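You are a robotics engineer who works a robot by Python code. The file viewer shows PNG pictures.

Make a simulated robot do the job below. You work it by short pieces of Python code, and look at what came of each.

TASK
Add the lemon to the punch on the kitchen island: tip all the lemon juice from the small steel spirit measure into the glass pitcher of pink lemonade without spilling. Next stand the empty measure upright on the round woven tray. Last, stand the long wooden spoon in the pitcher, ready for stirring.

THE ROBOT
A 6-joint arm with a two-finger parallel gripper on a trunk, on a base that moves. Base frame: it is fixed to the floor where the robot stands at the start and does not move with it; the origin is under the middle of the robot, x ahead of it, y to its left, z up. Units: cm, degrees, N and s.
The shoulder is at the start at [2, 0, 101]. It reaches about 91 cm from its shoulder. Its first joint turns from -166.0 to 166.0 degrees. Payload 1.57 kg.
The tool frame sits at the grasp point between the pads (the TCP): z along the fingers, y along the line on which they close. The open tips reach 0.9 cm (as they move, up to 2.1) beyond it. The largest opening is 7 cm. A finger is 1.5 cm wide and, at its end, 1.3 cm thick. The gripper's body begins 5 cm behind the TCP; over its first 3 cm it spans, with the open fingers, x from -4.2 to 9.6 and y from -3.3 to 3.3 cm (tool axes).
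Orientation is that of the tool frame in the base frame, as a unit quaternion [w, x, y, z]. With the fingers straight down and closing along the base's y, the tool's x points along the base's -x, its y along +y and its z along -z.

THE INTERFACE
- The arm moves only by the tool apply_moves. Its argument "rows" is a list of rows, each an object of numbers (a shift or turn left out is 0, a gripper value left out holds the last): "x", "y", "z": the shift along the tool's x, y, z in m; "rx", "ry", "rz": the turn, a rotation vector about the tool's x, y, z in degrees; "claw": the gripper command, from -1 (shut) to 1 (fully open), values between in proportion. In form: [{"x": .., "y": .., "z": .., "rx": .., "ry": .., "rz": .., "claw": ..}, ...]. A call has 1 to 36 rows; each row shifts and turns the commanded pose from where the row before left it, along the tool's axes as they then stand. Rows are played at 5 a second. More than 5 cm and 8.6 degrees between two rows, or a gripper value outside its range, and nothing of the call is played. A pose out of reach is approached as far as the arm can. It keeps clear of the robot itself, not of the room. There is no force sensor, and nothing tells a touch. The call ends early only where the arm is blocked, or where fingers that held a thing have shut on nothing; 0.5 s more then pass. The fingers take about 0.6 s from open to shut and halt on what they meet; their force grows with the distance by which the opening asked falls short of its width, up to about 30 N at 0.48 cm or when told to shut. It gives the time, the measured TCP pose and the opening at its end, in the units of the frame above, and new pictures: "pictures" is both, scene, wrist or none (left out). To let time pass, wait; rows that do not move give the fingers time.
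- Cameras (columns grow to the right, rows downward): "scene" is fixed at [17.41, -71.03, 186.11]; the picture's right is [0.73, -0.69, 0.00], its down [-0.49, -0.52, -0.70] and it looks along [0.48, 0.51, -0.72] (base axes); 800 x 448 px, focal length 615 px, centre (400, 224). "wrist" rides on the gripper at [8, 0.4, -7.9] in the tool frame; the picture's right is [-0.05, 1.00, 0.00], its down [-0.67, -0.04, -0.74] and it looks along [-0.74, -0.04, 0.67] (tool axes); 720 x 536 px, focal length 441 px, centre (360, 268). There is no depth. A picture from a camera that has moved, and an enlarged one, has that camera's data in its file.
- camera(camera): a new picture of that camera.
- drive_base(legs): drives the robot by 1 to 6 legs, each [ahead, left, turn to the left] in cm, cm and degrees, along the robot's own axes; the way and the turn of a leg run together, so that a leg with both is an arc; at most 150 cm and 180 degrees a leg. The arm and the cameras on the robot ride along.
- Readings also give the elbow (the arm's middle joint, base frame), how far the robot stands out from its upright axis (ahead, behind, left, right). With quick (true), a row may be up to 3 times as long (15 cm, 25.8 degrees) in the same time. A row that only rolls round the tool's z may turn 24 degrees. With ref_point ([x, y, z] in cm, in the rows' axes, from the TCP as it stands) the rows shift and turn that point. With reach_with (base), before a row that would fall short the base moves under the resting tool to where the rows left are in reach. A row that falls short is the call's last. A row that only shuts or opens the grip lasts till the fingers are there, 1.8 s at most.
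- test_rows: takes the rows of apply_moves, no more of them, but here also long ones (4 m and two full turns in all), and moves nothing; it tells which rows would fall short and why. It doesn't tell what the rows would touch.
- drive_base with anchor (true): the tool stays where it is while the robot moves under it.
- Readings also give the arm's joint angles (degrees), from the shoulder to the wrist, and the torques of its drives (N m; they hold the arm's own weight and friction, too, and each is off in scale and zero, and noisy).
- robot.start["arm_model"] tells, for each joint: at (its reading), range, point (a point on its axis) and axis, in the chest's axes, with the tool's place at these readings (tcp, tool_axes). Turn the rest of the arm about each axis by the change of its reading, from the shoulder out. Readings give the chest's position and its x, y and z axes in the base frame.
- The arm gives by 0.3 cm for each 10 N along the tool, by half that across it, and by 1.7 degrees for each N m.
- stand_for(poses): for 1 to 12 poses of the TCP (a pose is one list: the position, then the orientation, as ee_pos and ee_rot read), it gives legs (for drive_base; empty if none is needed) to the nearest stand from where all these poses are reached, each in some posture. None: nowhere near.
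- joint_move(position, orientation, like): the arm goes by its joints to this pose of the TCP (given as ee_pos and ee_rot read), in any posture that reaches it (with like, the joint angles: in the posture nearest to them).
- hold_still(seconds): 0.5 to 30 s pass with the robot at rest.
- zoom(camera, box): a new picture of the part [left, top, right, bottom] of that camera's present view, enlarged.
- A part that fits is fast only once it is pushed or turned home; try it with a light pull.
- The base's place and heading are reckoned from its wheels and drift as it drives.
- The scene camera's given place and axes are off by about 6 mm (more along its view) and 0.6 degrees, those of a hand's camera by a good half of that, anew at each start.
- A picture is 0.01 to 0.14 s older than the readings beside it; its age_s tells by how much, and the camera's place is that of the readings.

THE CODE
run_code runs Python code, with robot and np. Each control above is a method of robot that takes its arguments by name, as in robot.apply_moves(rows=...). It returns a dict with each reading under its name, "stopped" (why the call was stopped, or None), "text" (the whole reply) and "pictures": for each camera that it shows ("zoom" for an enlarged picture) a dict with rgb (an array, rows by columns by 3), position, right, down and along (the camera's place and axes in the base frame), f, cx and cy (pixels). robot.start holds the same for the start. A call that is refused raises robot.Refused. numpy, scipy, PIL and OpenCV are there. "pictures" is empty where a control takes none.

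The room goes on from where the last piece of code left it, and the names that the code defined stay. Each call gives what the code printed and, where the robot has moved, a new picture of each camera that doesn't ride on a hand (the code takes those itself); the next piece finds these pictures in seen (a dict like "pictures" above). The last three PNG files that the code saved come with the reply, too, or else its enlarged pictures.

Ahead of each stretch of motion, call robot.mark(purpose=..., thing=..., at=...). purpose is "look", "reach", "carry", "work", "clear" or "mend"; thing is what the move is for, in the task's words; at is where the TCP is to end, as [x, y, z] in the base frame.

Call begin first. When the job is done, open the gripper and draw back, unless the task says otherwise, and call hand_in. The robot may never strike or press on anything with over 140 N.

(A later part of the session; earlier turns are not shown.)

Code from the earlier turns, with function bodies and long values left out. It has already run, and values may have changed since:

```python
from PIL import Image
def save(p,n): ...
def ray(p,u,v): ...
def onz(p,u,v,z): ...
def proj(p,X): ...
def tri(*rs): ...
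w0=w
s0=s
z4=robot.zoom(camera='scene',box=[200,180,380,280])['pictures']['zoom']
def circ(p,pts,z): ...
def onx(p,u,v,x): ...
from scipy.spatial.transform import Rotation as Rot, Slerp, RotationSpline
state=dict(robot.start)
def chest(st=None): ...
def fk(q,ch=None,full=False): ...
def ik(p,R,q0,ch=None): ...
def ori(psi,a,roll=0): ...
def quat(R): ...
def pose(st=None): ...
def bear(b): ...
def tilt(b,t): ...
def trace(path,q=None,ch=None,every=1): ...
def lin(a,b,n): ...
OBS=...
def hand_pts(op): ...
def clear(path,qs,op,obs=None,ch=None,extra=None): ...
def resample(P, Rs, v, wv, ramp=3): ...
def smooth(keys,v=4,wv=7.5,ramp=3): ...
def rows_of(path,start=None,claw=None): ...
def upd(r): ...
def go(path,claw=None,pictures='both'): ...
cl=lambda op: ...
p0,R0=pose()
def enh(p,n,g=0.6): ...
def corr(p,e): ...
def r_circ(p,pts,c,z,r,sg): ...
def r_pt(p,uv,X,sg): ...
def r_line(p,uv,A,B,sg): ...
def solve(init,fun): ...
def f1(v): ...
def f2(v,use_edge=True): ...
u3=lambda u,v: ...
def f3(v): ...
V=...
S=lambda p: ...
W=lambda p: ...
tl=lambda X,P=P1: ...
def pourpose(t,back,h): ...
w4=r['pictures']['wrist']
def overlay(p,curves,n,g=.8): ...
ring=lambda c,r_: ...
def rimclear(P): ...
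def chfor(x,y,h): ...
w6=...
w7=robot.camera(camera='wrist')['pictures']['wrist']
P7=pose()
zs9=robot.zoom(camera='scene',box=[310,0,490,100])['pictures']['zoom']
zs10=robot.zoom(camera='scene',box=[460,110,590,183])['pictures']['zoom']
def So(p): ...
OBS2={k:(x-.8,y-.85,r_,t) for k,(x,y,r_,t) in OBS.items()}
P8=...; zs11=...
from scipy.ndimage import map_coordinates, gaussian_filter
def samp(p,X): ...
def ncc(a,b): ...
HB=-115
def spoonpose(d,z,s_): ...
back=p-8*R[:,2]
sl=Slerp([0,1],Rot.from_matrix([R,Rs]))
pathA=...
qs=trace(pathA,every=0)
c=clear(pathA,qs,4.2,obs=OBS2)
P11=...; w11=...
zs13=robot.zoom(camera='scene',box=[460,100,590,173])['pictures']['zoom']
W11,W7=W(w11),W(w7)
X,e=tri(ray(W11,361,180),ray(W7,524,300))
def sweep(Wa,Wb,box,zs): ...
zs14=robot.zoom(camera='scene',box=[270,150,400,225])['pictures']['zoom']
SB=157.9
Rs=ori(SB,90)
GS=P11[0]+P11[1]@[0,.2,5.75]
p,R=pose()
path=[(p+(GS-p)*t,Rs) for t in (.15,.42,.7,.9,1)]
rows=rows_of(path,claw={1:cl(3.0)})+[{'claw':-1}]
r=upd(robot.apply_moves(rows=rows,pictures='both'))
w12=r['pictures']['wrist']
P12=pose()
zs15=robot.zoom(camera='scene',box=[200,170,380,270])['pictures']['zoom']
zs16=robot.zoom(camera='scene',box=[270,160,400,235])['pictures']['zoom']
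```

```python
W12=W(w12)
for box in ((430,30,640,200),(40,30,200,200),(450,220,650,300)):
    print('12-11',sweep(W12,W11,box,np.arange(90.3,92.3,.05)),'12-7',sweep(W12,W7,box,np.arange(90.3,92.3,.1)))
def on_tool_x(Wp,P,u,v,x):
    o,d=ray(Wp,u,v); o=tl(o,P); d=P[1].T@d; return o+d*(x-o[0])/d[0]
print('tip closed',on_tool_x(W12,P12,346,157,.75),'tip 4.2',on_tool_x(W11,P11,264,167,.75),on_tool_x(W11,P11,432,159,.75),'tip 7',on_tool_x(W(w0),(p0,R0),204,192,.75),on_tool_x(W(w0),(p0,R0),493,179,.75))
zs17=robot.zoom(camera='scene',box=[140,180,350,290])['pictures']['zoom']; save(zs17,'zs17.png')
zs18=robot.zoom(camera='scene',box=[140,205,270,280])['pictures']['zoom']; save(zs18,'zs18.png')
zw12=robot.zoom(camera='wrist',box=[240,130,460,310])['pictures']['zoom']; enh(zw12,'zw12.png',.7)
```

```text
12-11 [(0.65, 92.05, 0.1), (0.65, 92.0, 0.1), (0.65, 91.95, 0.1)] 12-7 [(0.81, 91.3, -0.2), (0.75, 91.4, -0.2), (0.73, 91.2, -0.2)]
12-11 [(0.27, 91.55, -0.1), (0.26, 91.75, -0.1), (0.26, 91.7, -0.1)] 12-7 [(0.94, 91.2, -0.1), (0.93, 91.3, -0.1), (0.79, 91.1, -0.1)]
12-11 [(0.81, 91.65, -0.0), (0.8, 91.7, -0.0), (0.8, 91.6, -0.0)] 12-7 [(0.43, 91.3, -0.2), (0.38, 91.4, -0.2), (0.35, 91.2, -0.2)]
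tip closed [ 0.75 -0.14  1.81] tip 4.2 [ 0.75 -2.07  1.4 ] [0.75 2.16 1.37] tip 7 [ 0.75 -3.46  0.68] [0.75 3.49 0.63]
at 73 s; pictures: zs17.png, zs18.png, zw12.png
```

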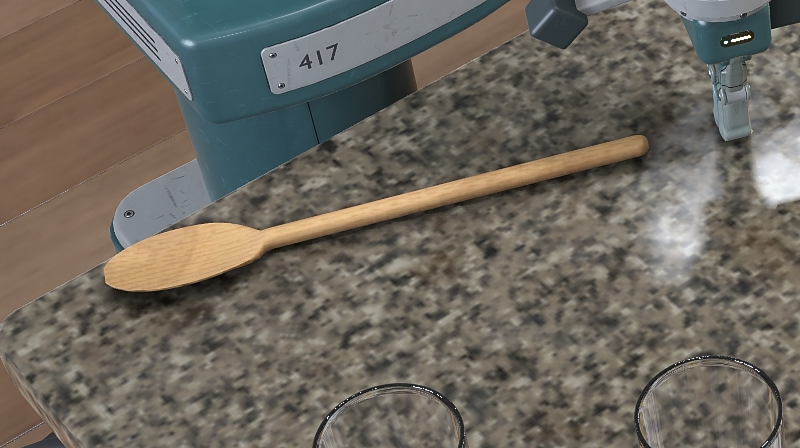

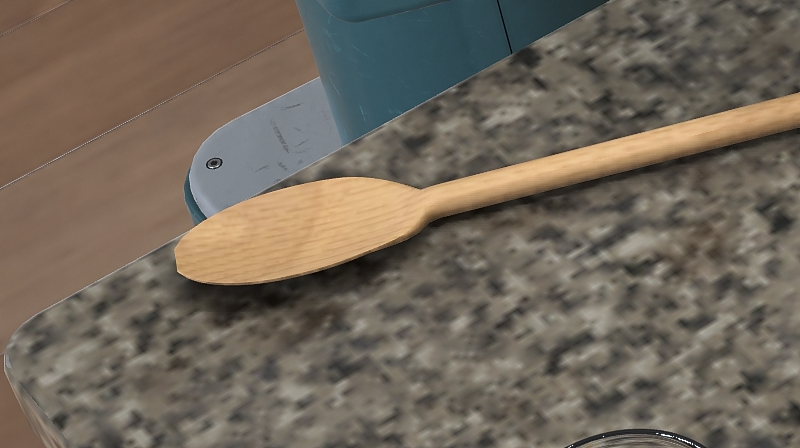

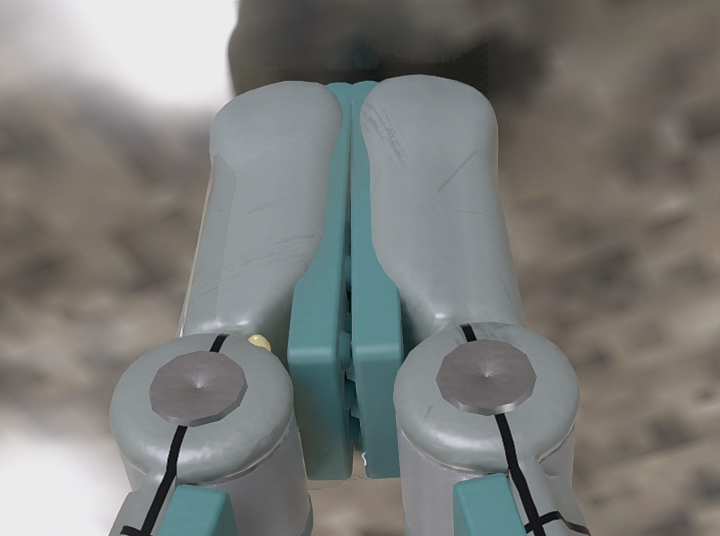

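```python
offs=np.array([76.07,6.56,91.96])-onz(S(zs14),490,325,91.96); print(offs)
E2=onz(S(zs17),637,147,91.96)+offs; N2=onz(S(zs17),275,237,92.2)+offs
E1=onz(S(z4),665,111,91.96); N1=onz(S(z4),262,213,92.2)
b1=np.degrees(np.arctan2(*(N1-E1)[1::-1])); b2=np.degrees(np.arctan2(*(N2-E2)[1::-1])); print(E2,N2,b1,b2)
SB=157.9+b2-b1; Rs=ori(SB,90); GS=E2+4.6*bear(SB); GS[2]=93.2
p,R=pose(); mid=lambda t,z:(np.r_[(p+(GS-p)*t)[:2],z],Rs)
path=[mid(.03,94.8),mid(.17,96),mid(.42,96.6),mid(.7,96.6),mid(.92,96),mid(1,95),mid(1,94),mid(1,93.45),mid(1,93.2)]
robot.mark(purpose='mend',thing='long wooden spoon',at=list(map(float,GS)))
r=go(path,claw={0:cl(3.2)}); w13=r['pictures']['wrist']; P13=pose(); enh(w13,'w13.png',.8)
zs19=robot.zoom(camera='scene',box=[220,175,350,250])['pictures']['zoom']; save(zs19,'zs19.png')
```

```text
[-1.1  -0.57  0.  ]
[67.22 10.3  91.96] [48.49 17.77 92.2 ] 158.59193743409335 158.26160029746194
{'stopped': None, 'time_s': 75.3, 'ee_pos': [63.06, 11.95, 93.59], 'gripper_width': 3.24, 'joint angles': [3.5, 17.0, 0.0, 116.3, 0.2, 46.5, -73.5], 'joint torques': [1.11, -11.79, -0.36, -5.96, -0.28, -0.26, 0.0]}
err [ 0.09 -0.11  0.39] [-0.16 -0.2   0.17]
at 76 s; pictures: scene, w13.png, zs19.png
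```

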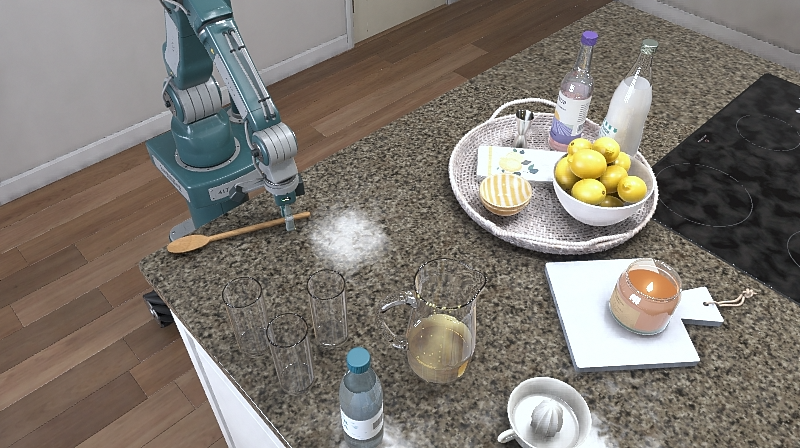

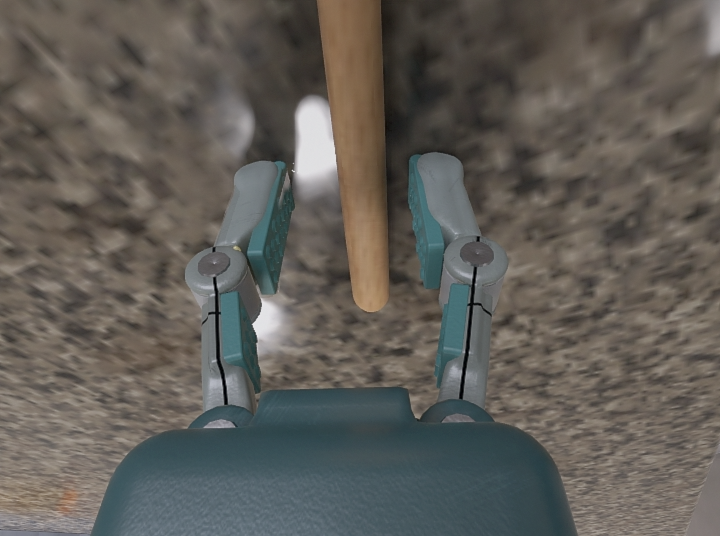

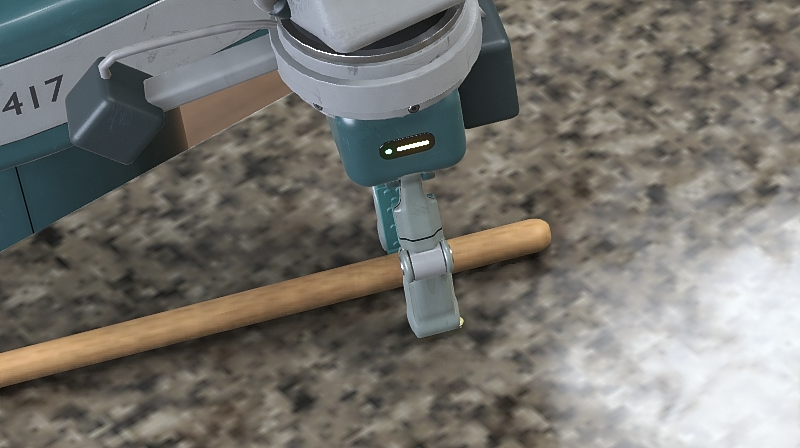

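```python
W13=W(w13)
for v,(a,b) in ((5,(317,381)),(150,(336,385)),(290,(352,389))):
    A_,B_=onz(W13,a,v,92.1),onz(W13,b,v,92.1); print('dia',np.linalg.norm(A_-B_),tl((A_+B_)/2,P13))
rows=[{'z':-.005,'y':.0016,'claw':cl(2.6)},{'claw':cl(2.0)},{'claw':cl(1.5)},{'claw':cl(1.05)}]
r=upd(robot.apply_moves(rows=rows,pictures='both')); w14=r['pictures']['wrist']; P14=pose(); enh(w14,'w14.png',.8)
zs20=robot.zoom(camera='scene',box=[150,170,340,276])['pictures']['zoom']; save(zs20,'zs20.png')
```

```text
dia 1.214935105069746 [4.44 0.14 1.47]
dia 1.1950915018432868 [1.25 0.19 1.48]
dia 1.2446446477992834 [-4.21  0.23  1.51]
{'stopped': None, 'time_s': 80.6, 'ee_pos': [63.02, 12.01, 93.71], 'gripper_width': 1.22, 'joint angles': [3.4, 16.4, 0.0, 116.6, 0.1, 46.5, -73.2], 'joint torques': [0.19, -14.06, -0.45, -7.28, 0.03, -0.06, 0.02]}
at 81 s; pictures: scene, w14.png, zs20.png
```

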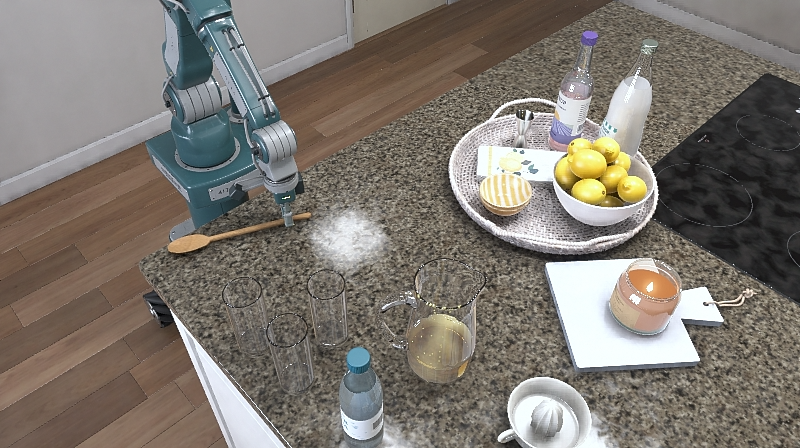

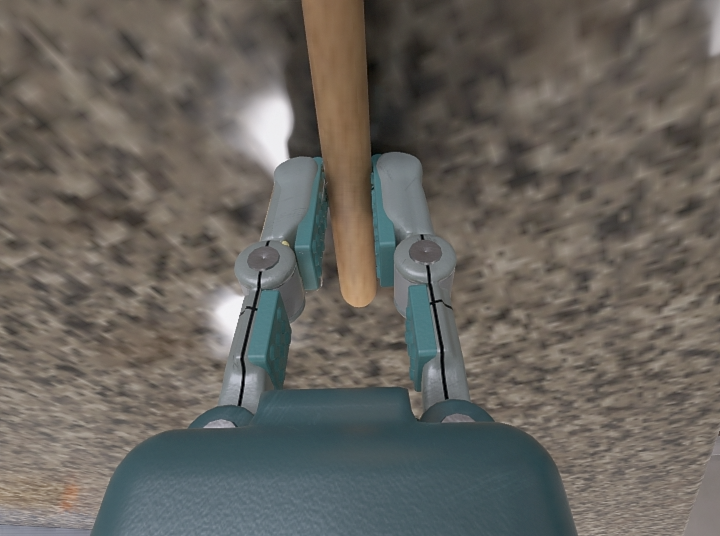

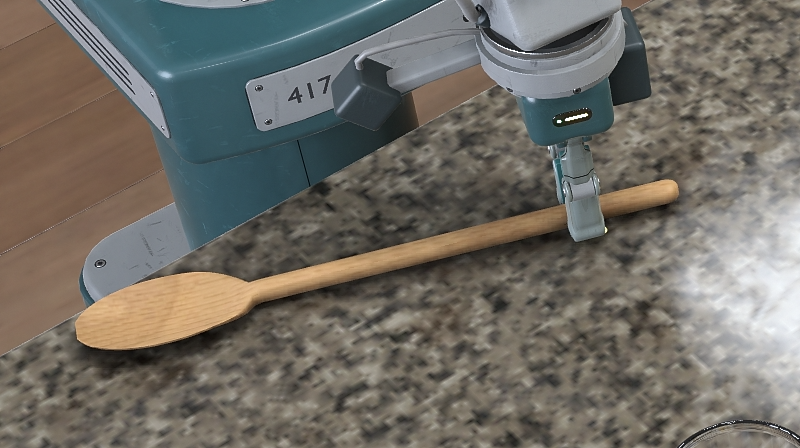

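```python
p,R=pose()
robot.mark(purpose='carry',thing='long wooden spoon to the pitcher',at=[66.0,-27.8,115.2])
path=[(p+[0,0,d],R) for d in (.4,1.3,2.8,4.5,6,7)]
r=go(path); w15=r['pictures']['wrist']; P15=pose(); enh(w15,'w15.png',.8)
zs21=robot.zoom(camera='scene',box=[140,150,340,262])['pictures']['zoom']
def Sl(p,offs=offs):
    c=S(p); c['position']=c['position']+offs; return c
sp_t=[tl(onz(Sl(zs20),u,v,z),P14) for u,v,z in ((76,330,92.8),(262,290,92.4),(678,190,92.15))]; print(np.array(sp_t))
overlay(Sl(zs21),[np.array([P15[0]+P15[1]@x for x in sp_t])],'zs21.png',1)
```

```text
{'stopped': None, 'time_s': 82.5, 'ee_pos': [63.16, 12.03, 100.75], 'gripper_width': 1.22, 'joint angles': [3.5, 10.5, 0.0, 112.0, 0.2, 57.0, -73.4], 'joint torques': [0.7, -13.12, -0.31, -8.65, -0.06, 0.03, 0.01]}
err [0.14 0.02 0.04] [-0.13 -0.09  0.  ]
[[24.33 -0.41  0.84]
 [15.62 -0.45  1.26]
 [-5.25 -0.5   1.58]]
at 83 s; pictures: scene, w15.png, zs21.png
```

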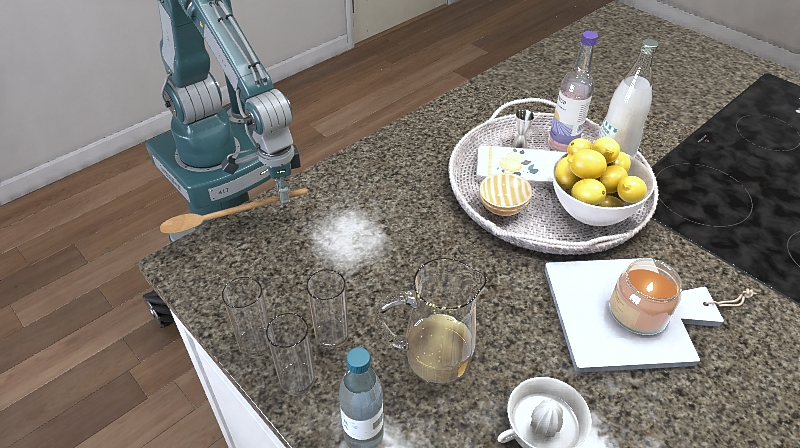

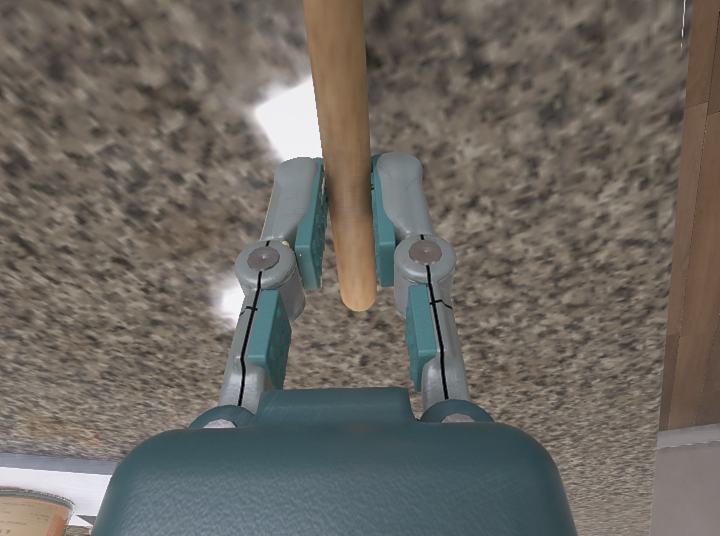

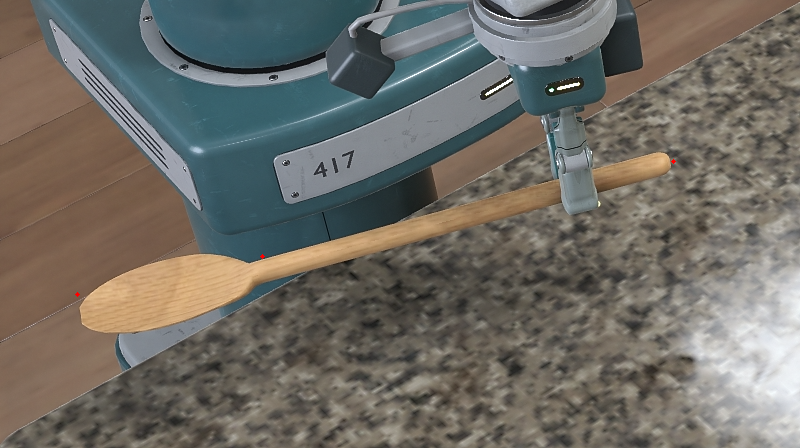

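```python
zq=robot.zoom(camera='scene',box=[140,150,340,262])['pictures']['zoom']; save(zq,'zq.png')
L=24.5; HZ=2.6
E=spoonpose(-1.8,115.3,19)
p,R=pose(); sl=Slerp([0,1],Rot.from_matrix([R,E[1]]))
keysB=[(p,R),(np.array([67,8,118]),sl(.2).as_matrix()),(np.array([70,-5,134.5]),sl(.6).as_matrix()),(E[0]+[1,5,1.2],sl(.88).as_matrix()),E]
pathB=smooth(keysB,3.6,6.5,ramp=4)
tt=robot.test_rows(rows=rows_of(pathB))['text']; print(len(pathB),tt)
print(np.array([P[0]+P[1]@[L,0,HZ] for P in pathB[::3]]))
if 'every row is in reach' in tt:
    r=go(pathB); w16=r['pictures']['wrist']; P16=pose(); enh(w16,'w16.png',.8)
    zs22=robot.zoom(camera='scene',box=[330,60,560,320])['pictures']['zoom']; save(zs22,'zs22.png')
```

```text
25 every row is in reach
[[ 40.78  21.33  98.58]
 [ 43.6   21.19 103.38]
 [ 47.95  19.   108.37]
 [ 52.56  14.07 110.78]
 [ 56.92   6.78 112.16]
 [ 60.31  -2.95 113.15]
 [ 62.8  -14.49 114.54]
 [ 64.14 -26.41 115.43]
 [ 64.06 -32.07 115.3 ]]
{'stopped': None, 'time_s': 92.0, 'ee_pos': [68.51, -22.68, 137.23], 'gripper_width': 1.22, 'joint angles': [-10.3, 39.0, 0.0, 49.7, -120.9, 36.8, 114.6], 'joint torques': [0.01, -24.09, -0.27, -10.45, -0.89, 0.57, 0.11]}
err [ 0.04 -0.07 -0.39] [0.16 0.32 0.18]
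at 92 s; pictures: scene, zq.png, w16.png, zs22.png
```

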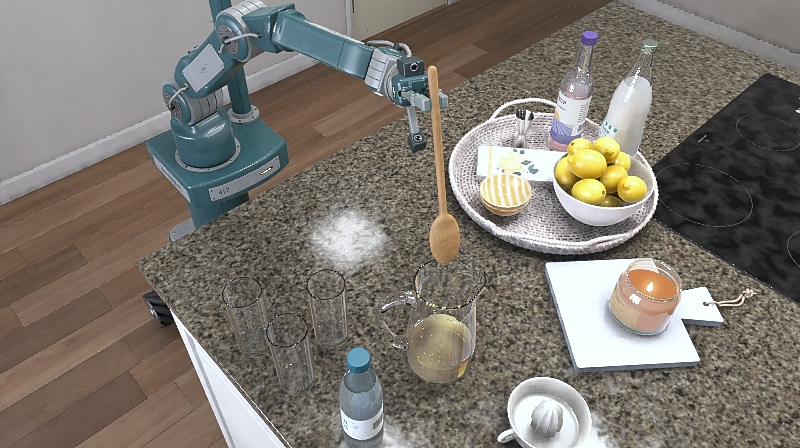

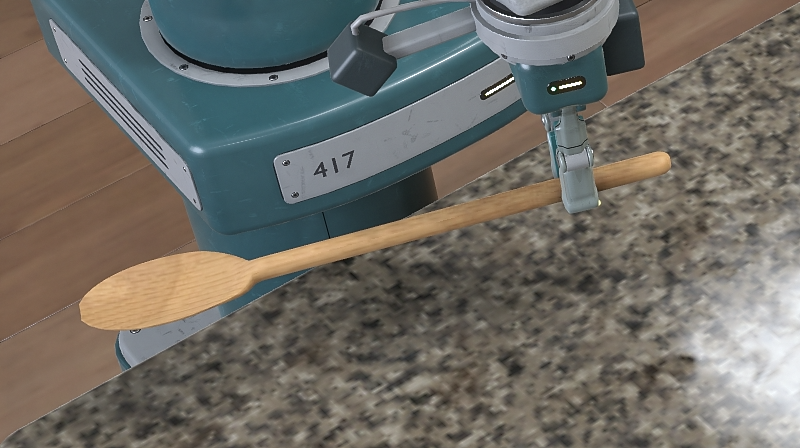

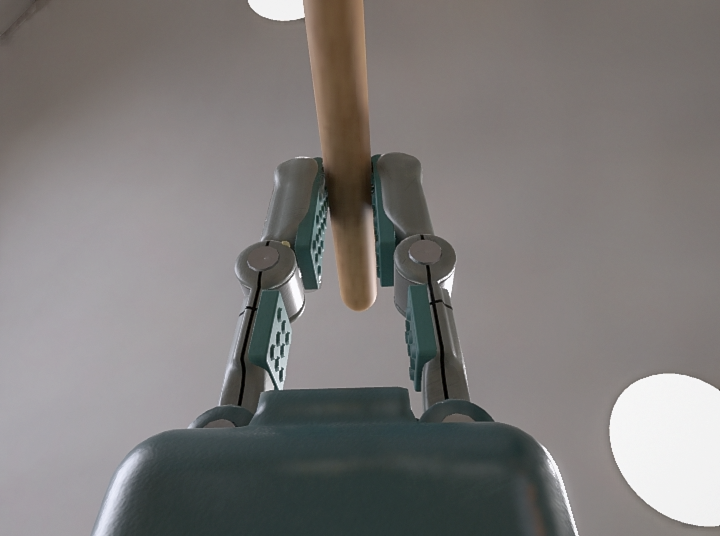

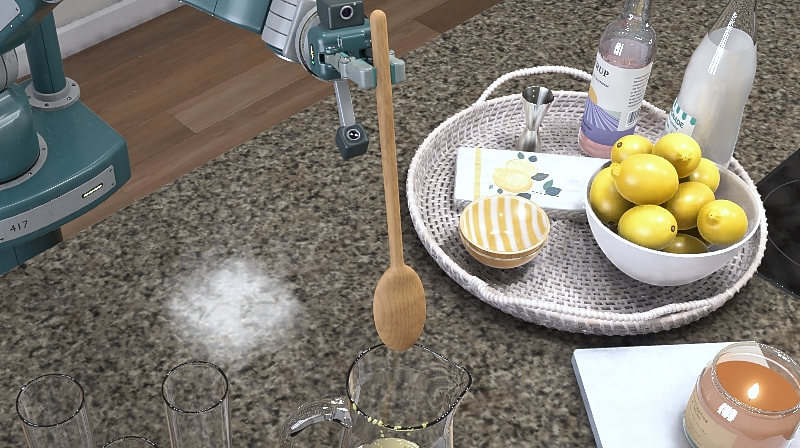

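```python
def f4(v):
    R=f3(v); S_=lambda p:corr(p,v['es']); W_=lambda p:corr(p,v['ew'])
    Y=Rot.from_euler('z',v['od'][2],degrees=True).as_matrix(); c0=np.array([64,-33,0]); t=np.r_[v['od'][:2],0]
    tr=lambda X:Y@(np.asarray(X)-c0)+c0+t
    def Wt(p):
        c=W_(p); return dict(c,position=tr(c['position']),right=Y@c['right'],down=Y@c['down'],along=Y@c['along'])
    T=lambda P,x:tr(P[0]+P[1]@np.array(x))
    R+=[(v['zc']-91.5)/.08]
    R+=r_circ(W_(w4),[(139,260),(146,298),(172,343),(205,370),(280,384),(320,373),(350,353)],v['pc'][:2],v['zc']+v['pc'][4],v['pc'][3]-.1,.15)
    e=np.r_[v['e1'],92.13]
    R+=r_pt(Wt(w11),(361,180),e,.15)+r_pt(Wt(w7),(524,300),e,.25)+r_pt(S_(zs14),(490,325),e,.1)
    for X,b in (([114.93,-7.9,94.65],(340,247)),([106.88,-9.41,94.6],(233,359))): R+=r_pt(S_(zs10),b,tr(X),.2)
    R+=r_pt(S_(zs9),(404,225),T(P7,[3.94,-.1,-2.92]),.2)+r_pt(S_(zs11),(425,85),T(P8,[3.94,-.1,-2.92]),.2)
    A=np.array([40,v['le'][0],91.4]);B=np.array([120,v['le'][1],91.4])
    R+=r_line(W_(w6),(411,3),A,B,.25)+r_line(W_(w6),(351,385),A,B,.25)
    for uv in ((0,415),(145,436),(572,503),(718,524)): R+=r_line(Wt(w7),uv,A,B,.3)
    xe,Ls,z15,z16,yt=v['sp']
    R+=r_pt(S_(zs20),(678,190),T(P14,[xe,0,1.55]),.2)+r_pt(S_(zq),(671,161),T(P15,[xe,0,1.3]),.2)+r_pt(S_(zs22),(378,11),T(P16,[xe,0,1.35]),.2)
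    R+=r_pt(W_(w16),(359,303),P16[0]+P16[1]@[xe,0,1.35],.2)
    R+=r_pt(S_(zs20),(76,330),T(P14,[Ls,yt,.85]),.25)+r_pt(S_(zq),(80,314),T(P15,[Ls,yt,z15]),.2)+r_pt(S_(zs22),(399,351),T(P16,[Ls,yt,z16]),.2)+[(z15-z16-.2)/.4,yt/.4]
    return R
V4=solve(dict(V,od=[.8,.8,0],e1=[77,7],le=[24,24],sp=[-5,24.5,2.2,2,0]),f4)
zs23=robot.zoom(camera='scene',box=[380,205,510,390])['pictures']['zoom']; save(zs23,'zs23.png')
```

```text
es [ 0.21 -0.18  0.28  0.    0.28 -0.58] +- [0.27 0.28 0.31 0.14 0.14 0.14]
ew [ 0.23  0.53  0.31 -0.03  0.06  0.28] +- [0.09 0.11 0.13 0.17 0.15 0.16]
pin [ 0.86  3.82 -2.32] +- [0.07 0.04 0.14]
m [ 63.15 -14.63] +- [0.08 0.1 ]
zc 91.55 +- 0.07
ms [1.93 0.92 3.65 2.17 8.83] +- [0.02 0.03 0.08 0.02 0.07]
g [ 52.94 -16.61   2.95] +- [0.09 0.11 0.04]
edge [34.92 35.19] +- [0.32 0.33]
pc [ 64.08 -32.76   5.56   4.99  20.83] +- [0.15 0.16 0.15 0.05 0.26]
pad [ 0.75  2.83  1.33 -1.95] +- [0.02 0.03 0.15 0.14]
n0 [-0.   -0.05 -0.01 -0.    0.04  0.07] +- [0.1  0.1  0.1  0.17 0.17 0.18]
n1 [ 0.01  0.08  0.03  0.02 -0.01  0.01] +- [0.08 0.09 0.09 0.14 0.13 0.13]
t1 [ 0.02 -0.    0.01] +- [0.07 0.08 0.07]
se [77.47  7.   92.2 ] +- [0.22 0.21 0.16]
sn [58.21 14.62 92.46] +- [0.2  0.32 0.3 ]
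od [1.4  0.55 0.48] +- [0.22 0.17 0.23]
e1 [77.15  7.3 ] +- [0.17 0.18]
le [24.04 24.28] +- [0.22 0.42]
sp [-5.13 24.76  1.97  1.94 -0.08] +- [0.15 0.23 0.31 0.36 0.18]
res [ 0.5 -0.5  0.3  0.   0.7 -1.5  0.8  1.8  0.6 -0.1  0.2  1.1 -0.  -0.5
 -0.1 -0.   0.2  0.4  0.1  0.8  0.3  0.1 -0.1  0.1  0.3 -0.   0.2  0.4
  0.2  0.   0.3  0.  -0.   0.6  0.   0.5 -0.2 -0.8  0.2  1.4  0.3 -0.5
 -0.1 -1.9 -1.8  1.9 -0.5  0.6 -0.8  0.8 -0.4 -1.7 -0.6 -0.7  1.2  1.5
  1.  -1.2  1.3 -0.8  0.5 -0.   0.3  0.2  0.1  0.  -0.1  0.1  0.2  0.3
 -0.7 -1.1 -0.2  0.1 -0.6 -0.  -0.  -0.2  0.  -0.1 -0.2 -0.1  0.1  0.3
  0.1  0.4  0.4 -0.1  0.7 -0.1 -0.2 -0.4 -0.2  0.4  0.  -0.1 -0.1 -0.
 -0.2 -0.   0.4  0.3 -0.3 -0.3  0.   0.4 -0.7 -0.8  1.3 -0.3 -0.5  0.8
  0.2 -0.8  0.3 -1.5 -0.7  0.3  0.4  1.2  0.4 -0.5 -0.1  0.   0.5 -0.
  0.2 -0.3  0.   0.1  0.  -0.   0.1  0.6 -0.2 -0.1  0.1  0.4  0.2  0.2
 -0.   0.  -0.2 -0.3 -0.   0.   0.1  0.3  0.2  0.5  0.3  0.1  0.2  0.
 -0.4  0.8 -0.2 -0.  -0.4  0.1 -0.3 -0.7 -0.5 -0.2 -1.2 -0.5  0.3  0.3
  1.2 -0.7  0.8  0.1  0.3  0.5 -0.9 -0.4 -0.2]
at 95 s; pictures: zs23.png
```

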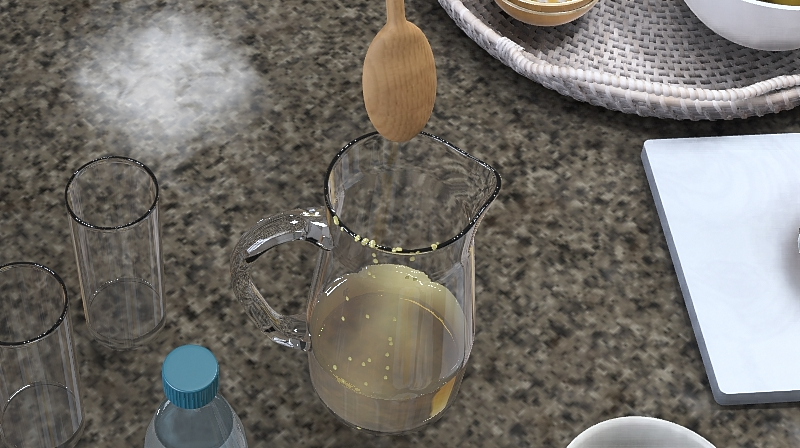

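```python
PCo=np.array([62.7,-33.3,112.35]); L=24.75; HZ=1.95
OBS2.update({k:(x-1.35,y-.55,r_,t) for k,(x,y,r_,t) in OBS.items()})
F=spoonpose(3.6,92.85,20)
pathC=smooth([pose(),spoonpose(-1.1,112,19.2),spoonpose(1.5,104,19.6),F],2.4,5,ramp=4)
qs=trace(pathC,every=4); print(clear(pathC,qs,3,obs=OBS2))
for P in pathC[::2]+[F]:
    a=P[0]+P[1]@[L,0,HZ]; b=P[0]+P[1]@[0,0,1.5]; c=a+(b-a)*(112.3-a[2])/(b[2]-a[2]); print(np.round(a-PCo,1),round(float(np.linalg.norm((c-PCo)[:2])),1))
tt=robot.test_rows(rows=rows_of(pathC))['text']; print(tt)
if 'every row is in reach' in tt:
    robot.mark(purpose='carry',thing='long wooden spoon into the pitcher',at=list(map(float,F[0])))
    r=go(pathC); w17=r['pictures']['wrist']; P17=pose(); enh(w17,'w17.png',.8)
    zs24=robot.zoom(camera='scene',box=[370,190,520,395])['pictures']['zoom']; save(zs24,'zs24.png')
    zs25=robot.zoom(camera='scene',box=[380,310,500,390])['pictures']['zoom']; save(zs25,'zs25.png')
```

```text
0 [ 68.2 -22.8 136.7] [ -10.   39.   51. -122.   37.  117.] wrist [ 76.  -6. 131.]  
4 [ 66.7 -24.7 129.9] [  -8.   42.   56. -132.   42.  129.] wrist [ 74.  -8. 124.]  
8 [ 65.9 -26.5 121. ] [  -8.   49.   59. -140.   48.  139.] wrist [ 73. -10. 115.]  
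12 [ 65.5 -27.2 115.4] [  -7.   53.   60. -143.   52.  144.] wrist [ 73. -11. 109.]  
{'glass1': (10.3, 12, 64), 'glass2': (19.3, 12, 63), 'glass3': (24.4, 12, 82), 'bottle': (16.7, 12, 72), 'pitcher': (2.1, 12, 66), 'phandle': (5.8, 12, 63), 'spout': (5.8, 12, 76), 'syrup': (43.7, 0, 82), 'bowl': (29.0, 9, 82), 'small': (19.3, 12, 82), 'knot': (43.0, 12, 82), 'h1': (44.5, 12, 82), 'h2': (47.6, 12, 82), 'h3': (49.6, 12, 82), 'measure': (40.1, 12, 82), 'counter': (11.0, 12, 65)}
[1.3 1.6 1.6] 1.4
[ 0.3  0.8 -0.9] 1.2
[-0.3 -0.5 -5.2] 1.3
[-0.8 -1.6 -9.5] 1.8
[ -1.2  -2.5 -13.9] 2.6
[ -1.4  -3.1 -17.8] 3.4
[ -1.5  -3.3 -19.5] 3.9
[ -1.5  -3.3 -19.5] 3.9
every row is in reach
{'stopped': None, 'time_s': 101.0, 'ee_pos': [65.63, -27.26, 115.65], 'gripper_width': 1.22, 'joint angles': [-7.4, 53.1, 0.0, 59.5, -142.4, 51.6, 143.2], 'joint torques': [0.77, -27.18, -0.32, -9.9, -0.79, 1.13, 0.06]}
err [ 0.1  -0.03  0.21] [ 0.51 -0.1  -0.22]
at 102 s; pictures: scene, w17.png, zs24.png, zs25.png
```

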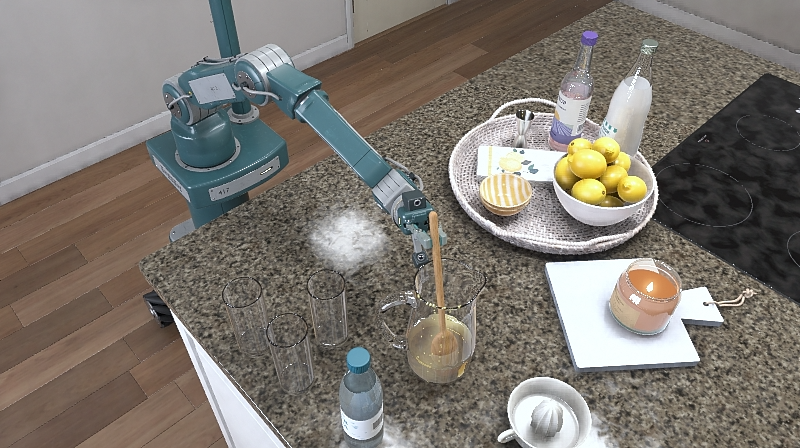

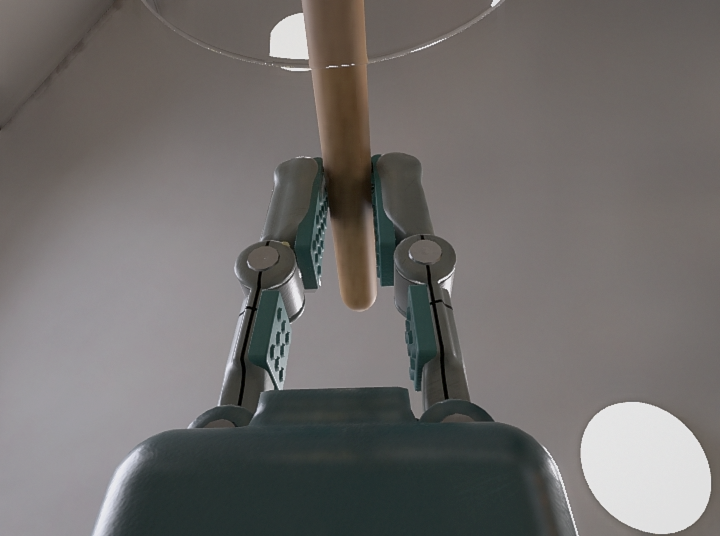

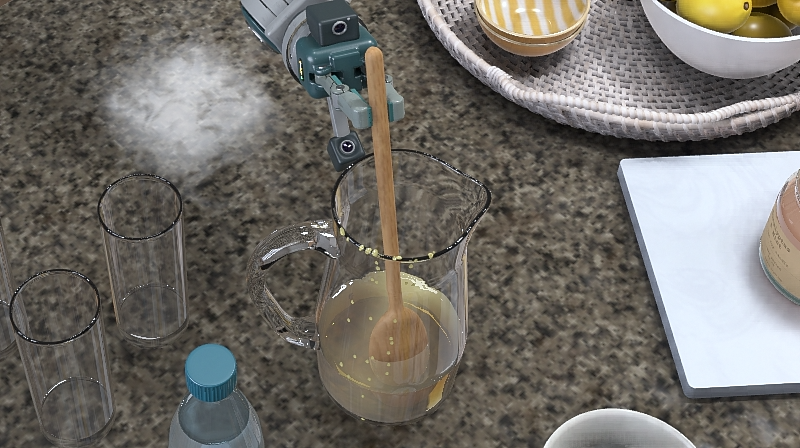

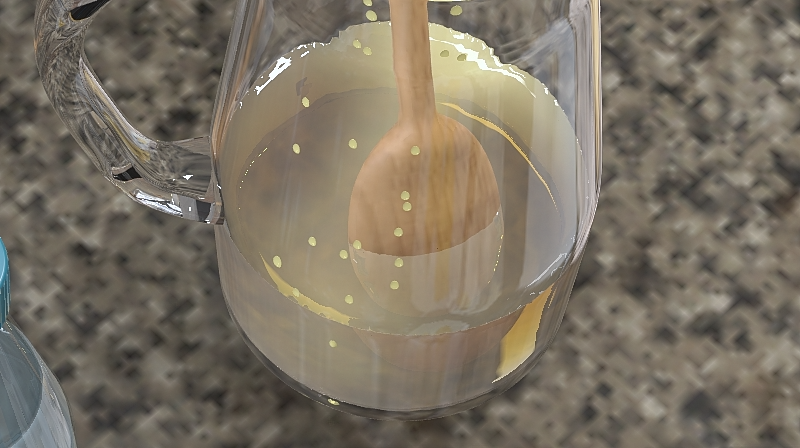

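```python
W17=corr(w17,V4['ew'])
Xr=onz(W17,340,65,112.3); print('rim point in tool',tl(Xr,P17),np.linalg.norm((Xr-PCo)[:2]))
p,R=pose()
r=go([(p-[0,0,.3],R),(p-[0,0,.5],R)],pictures='wrist')
robot.mark(purpose='clear',thing='long wooden spoon',at=[72.0,-13.0,121.0])
r=upd(robot.apply_moves(rows=[{'claw':cl(1.7)},{'claw':cl(3)},{'claw':cl(5)}],pictures='both')); enh(r['pictures']['wrist'],'w18.png',.8)
zs26=robot.zoom(camera='scene',box=[370,190,520,395])['pictures']['zoom']; save(zs26,'zs26.png')
```

```text
rim point in tool [3.72 0.22 0.47] 5.0377444564276574
{'stopped': None, 'time_s': 105.0, 'ee_pos': [65.5, -27.17, 114.96], 'gripper_width': 1.22, 'joint angles': [-7.3, 53.4, 0.0, 59.9, -142.9, 52.3, 143.9], 'joint torques': [0.02, -26.08, -0.31, -9.64, -0.58, 1.0, -0.02]}
err [-0.13  0.09 -0.19] [-0.18 -0.01  0.06]
{'stopped': None, 'time_s': 106.4, 'ee_pos': [65.65, -27.17, 115.15], 'gripper_width': 4.95, 'joint angles': [-7.4, 53.4, 0.0, 60.0, -142.8, 52.4, 144.0], 'joint torques': [0.33, -26.93, -0.39, -10.08, -0.63, 0.95, 0.06]}
at 107 s; pictures: scene, w18.png, zs26.png
```

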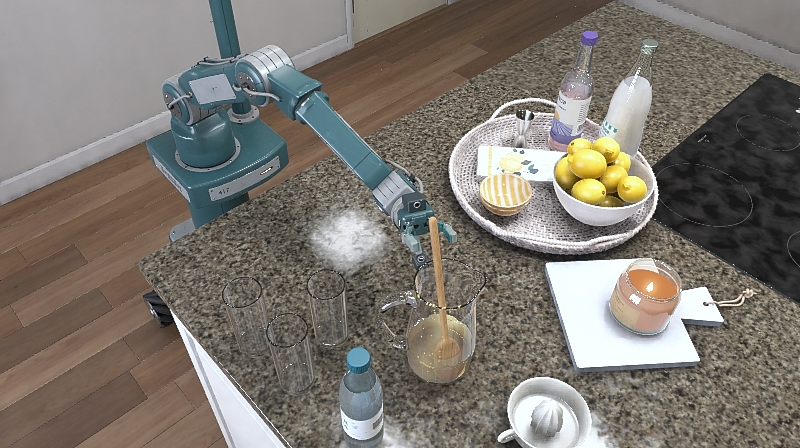

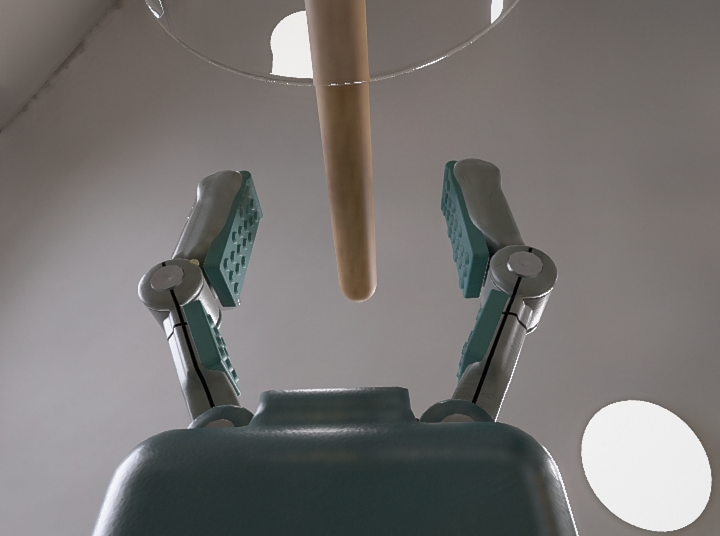

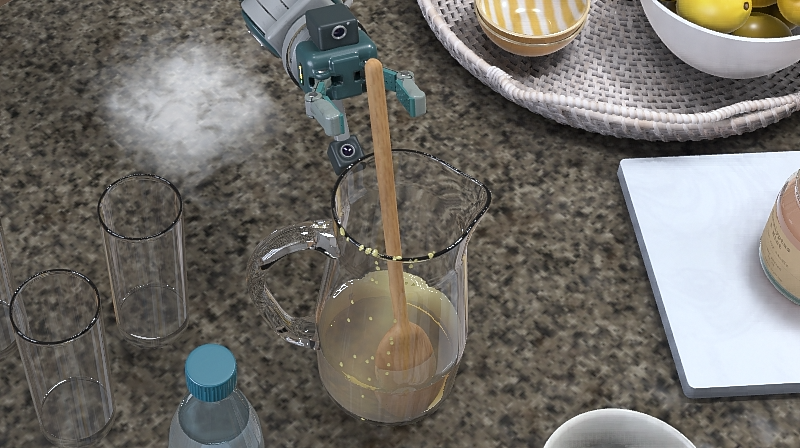

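```python
p,R=pose(); h=bear(HB)
path=smooth([(p,R),(p-6*h+[0,0,1],R),(p-18*h+[0,0,7],R)],3.5,6)
qs=trace(path,every=3); print(clear(path,qs,7,obs=OBS2))
tt=robot.test_rows(rows=rows_of(path))['text']; print(tt)
if 'every row is in reach' in tt:
    robot.mark(purpose='clear',thing='long wooden spoon',at=list(map(float,path[-1][0])))
    r=go(path,claw={2:1})
a=robot.zoom(camera='scene',box=[330,195,540,400])['pictures']['zoom']; save(a,'a.png')
b=robot.zoom(camera='scene',box=[430,70,680,270])['pictures']['zoom']; save(b,'b.png')
sf=robot.camera(camera='scene')['pictures']['scene']
Image.fromarray(np.clip(np.abs(np.asarray(sf['rgb'],float)-np.asarray(s0['rgb'],float))*3,0,255).astype('uint8')).save('diff.png')
```

```text
0 [ 66.1 -26.2 115.3] [  -8.   52.   63. -143.   54.  145.] wrist [ 74. -10. 109.]  
3 [ 69.7 -18.5 117.3] [ -12.   38.   84. -142.   62.  147.] wrist [ 77.  -2. 111.]  
6 [ 72.9 -11.6 121.5] [ -17.   27.   97. -138.   66.  144.] wrist [ 81.   5. 115.]  
7 [ 73.3 -10.9 122.2] [ -18.   25.   98. -137.   66.  143.] wrist [ 81.   5. 116.]  
{'glass1': (10.3, 0, 54), 'glass2': (19.1, 0, 75), 'glass3': (23.5, 1, 75), 'bottle': (16.3, 0, 72), 'pitcher': (3.0, 0, 72), 'phandle': (6.2, 0, 72), 'spout': (6.3, 0, 76), 'syrup': (41.0, 7, 82), 'bowl': (28.8, 0, 82), 'small': (18.7, 1, 82), 'knot': (36.3, 6, 82), 'h1': (37.5, 7, 82), 'h2': (40.4, 7, 82), 'h3': (42.6, 7, 82), 'measure': (35.4, 5, 82), 'counter': (10.8, 0, 65)}
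every row is in reach
{'stopped': None, 'time_s': 111.5, 'ee_pos': [72.97, -10.78, 122.11], 'gripper_width': 6.95, 'joint angles': [-17.5, 25.1, 0.0, 97.8, -137.6, 65.3, 143.1], 'joint torques': [0.39, -18.83, -0.19, -9.73, -0.76, 0.99, 0.08]}
err [-0.29  0.08 -0.04] [ 0.24 -0.03  0.13]
at 112 s; pictures: scene, a.png, b.png, diff.png
```

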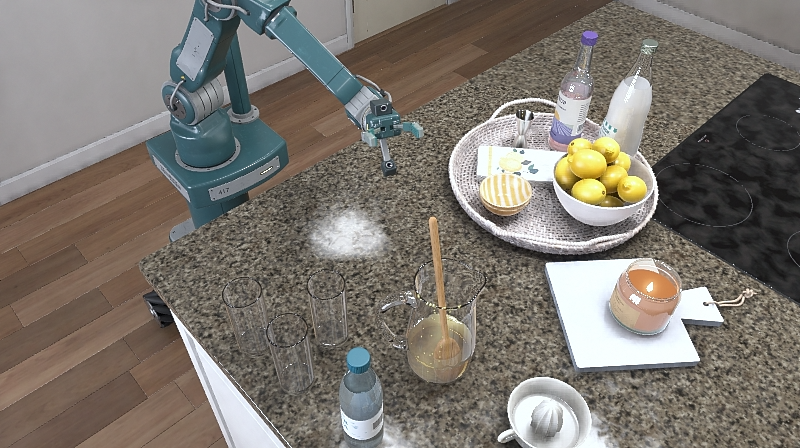

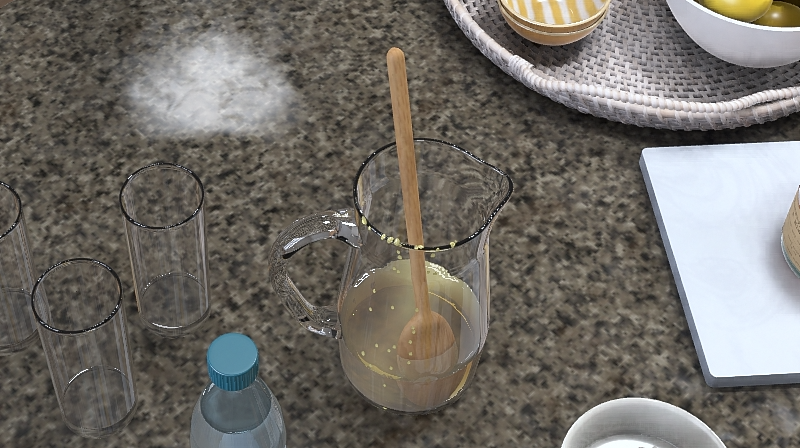

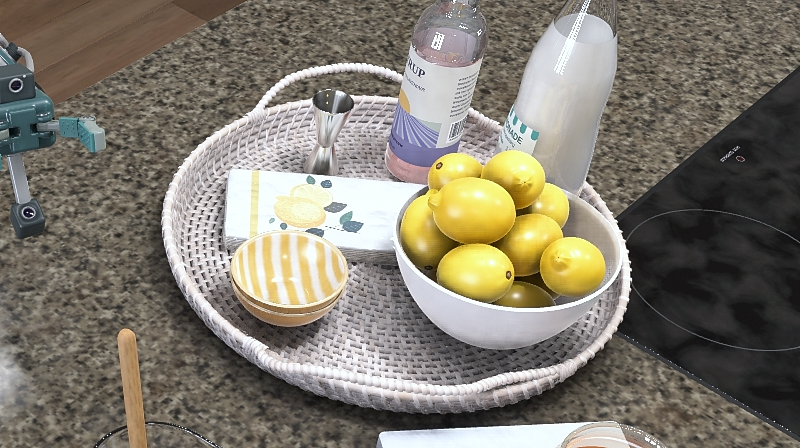

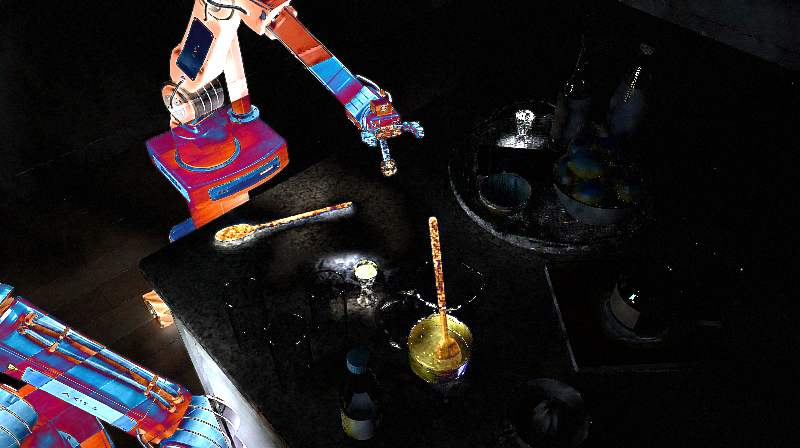

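Request:
hand_in()

```text
Handed in.
```

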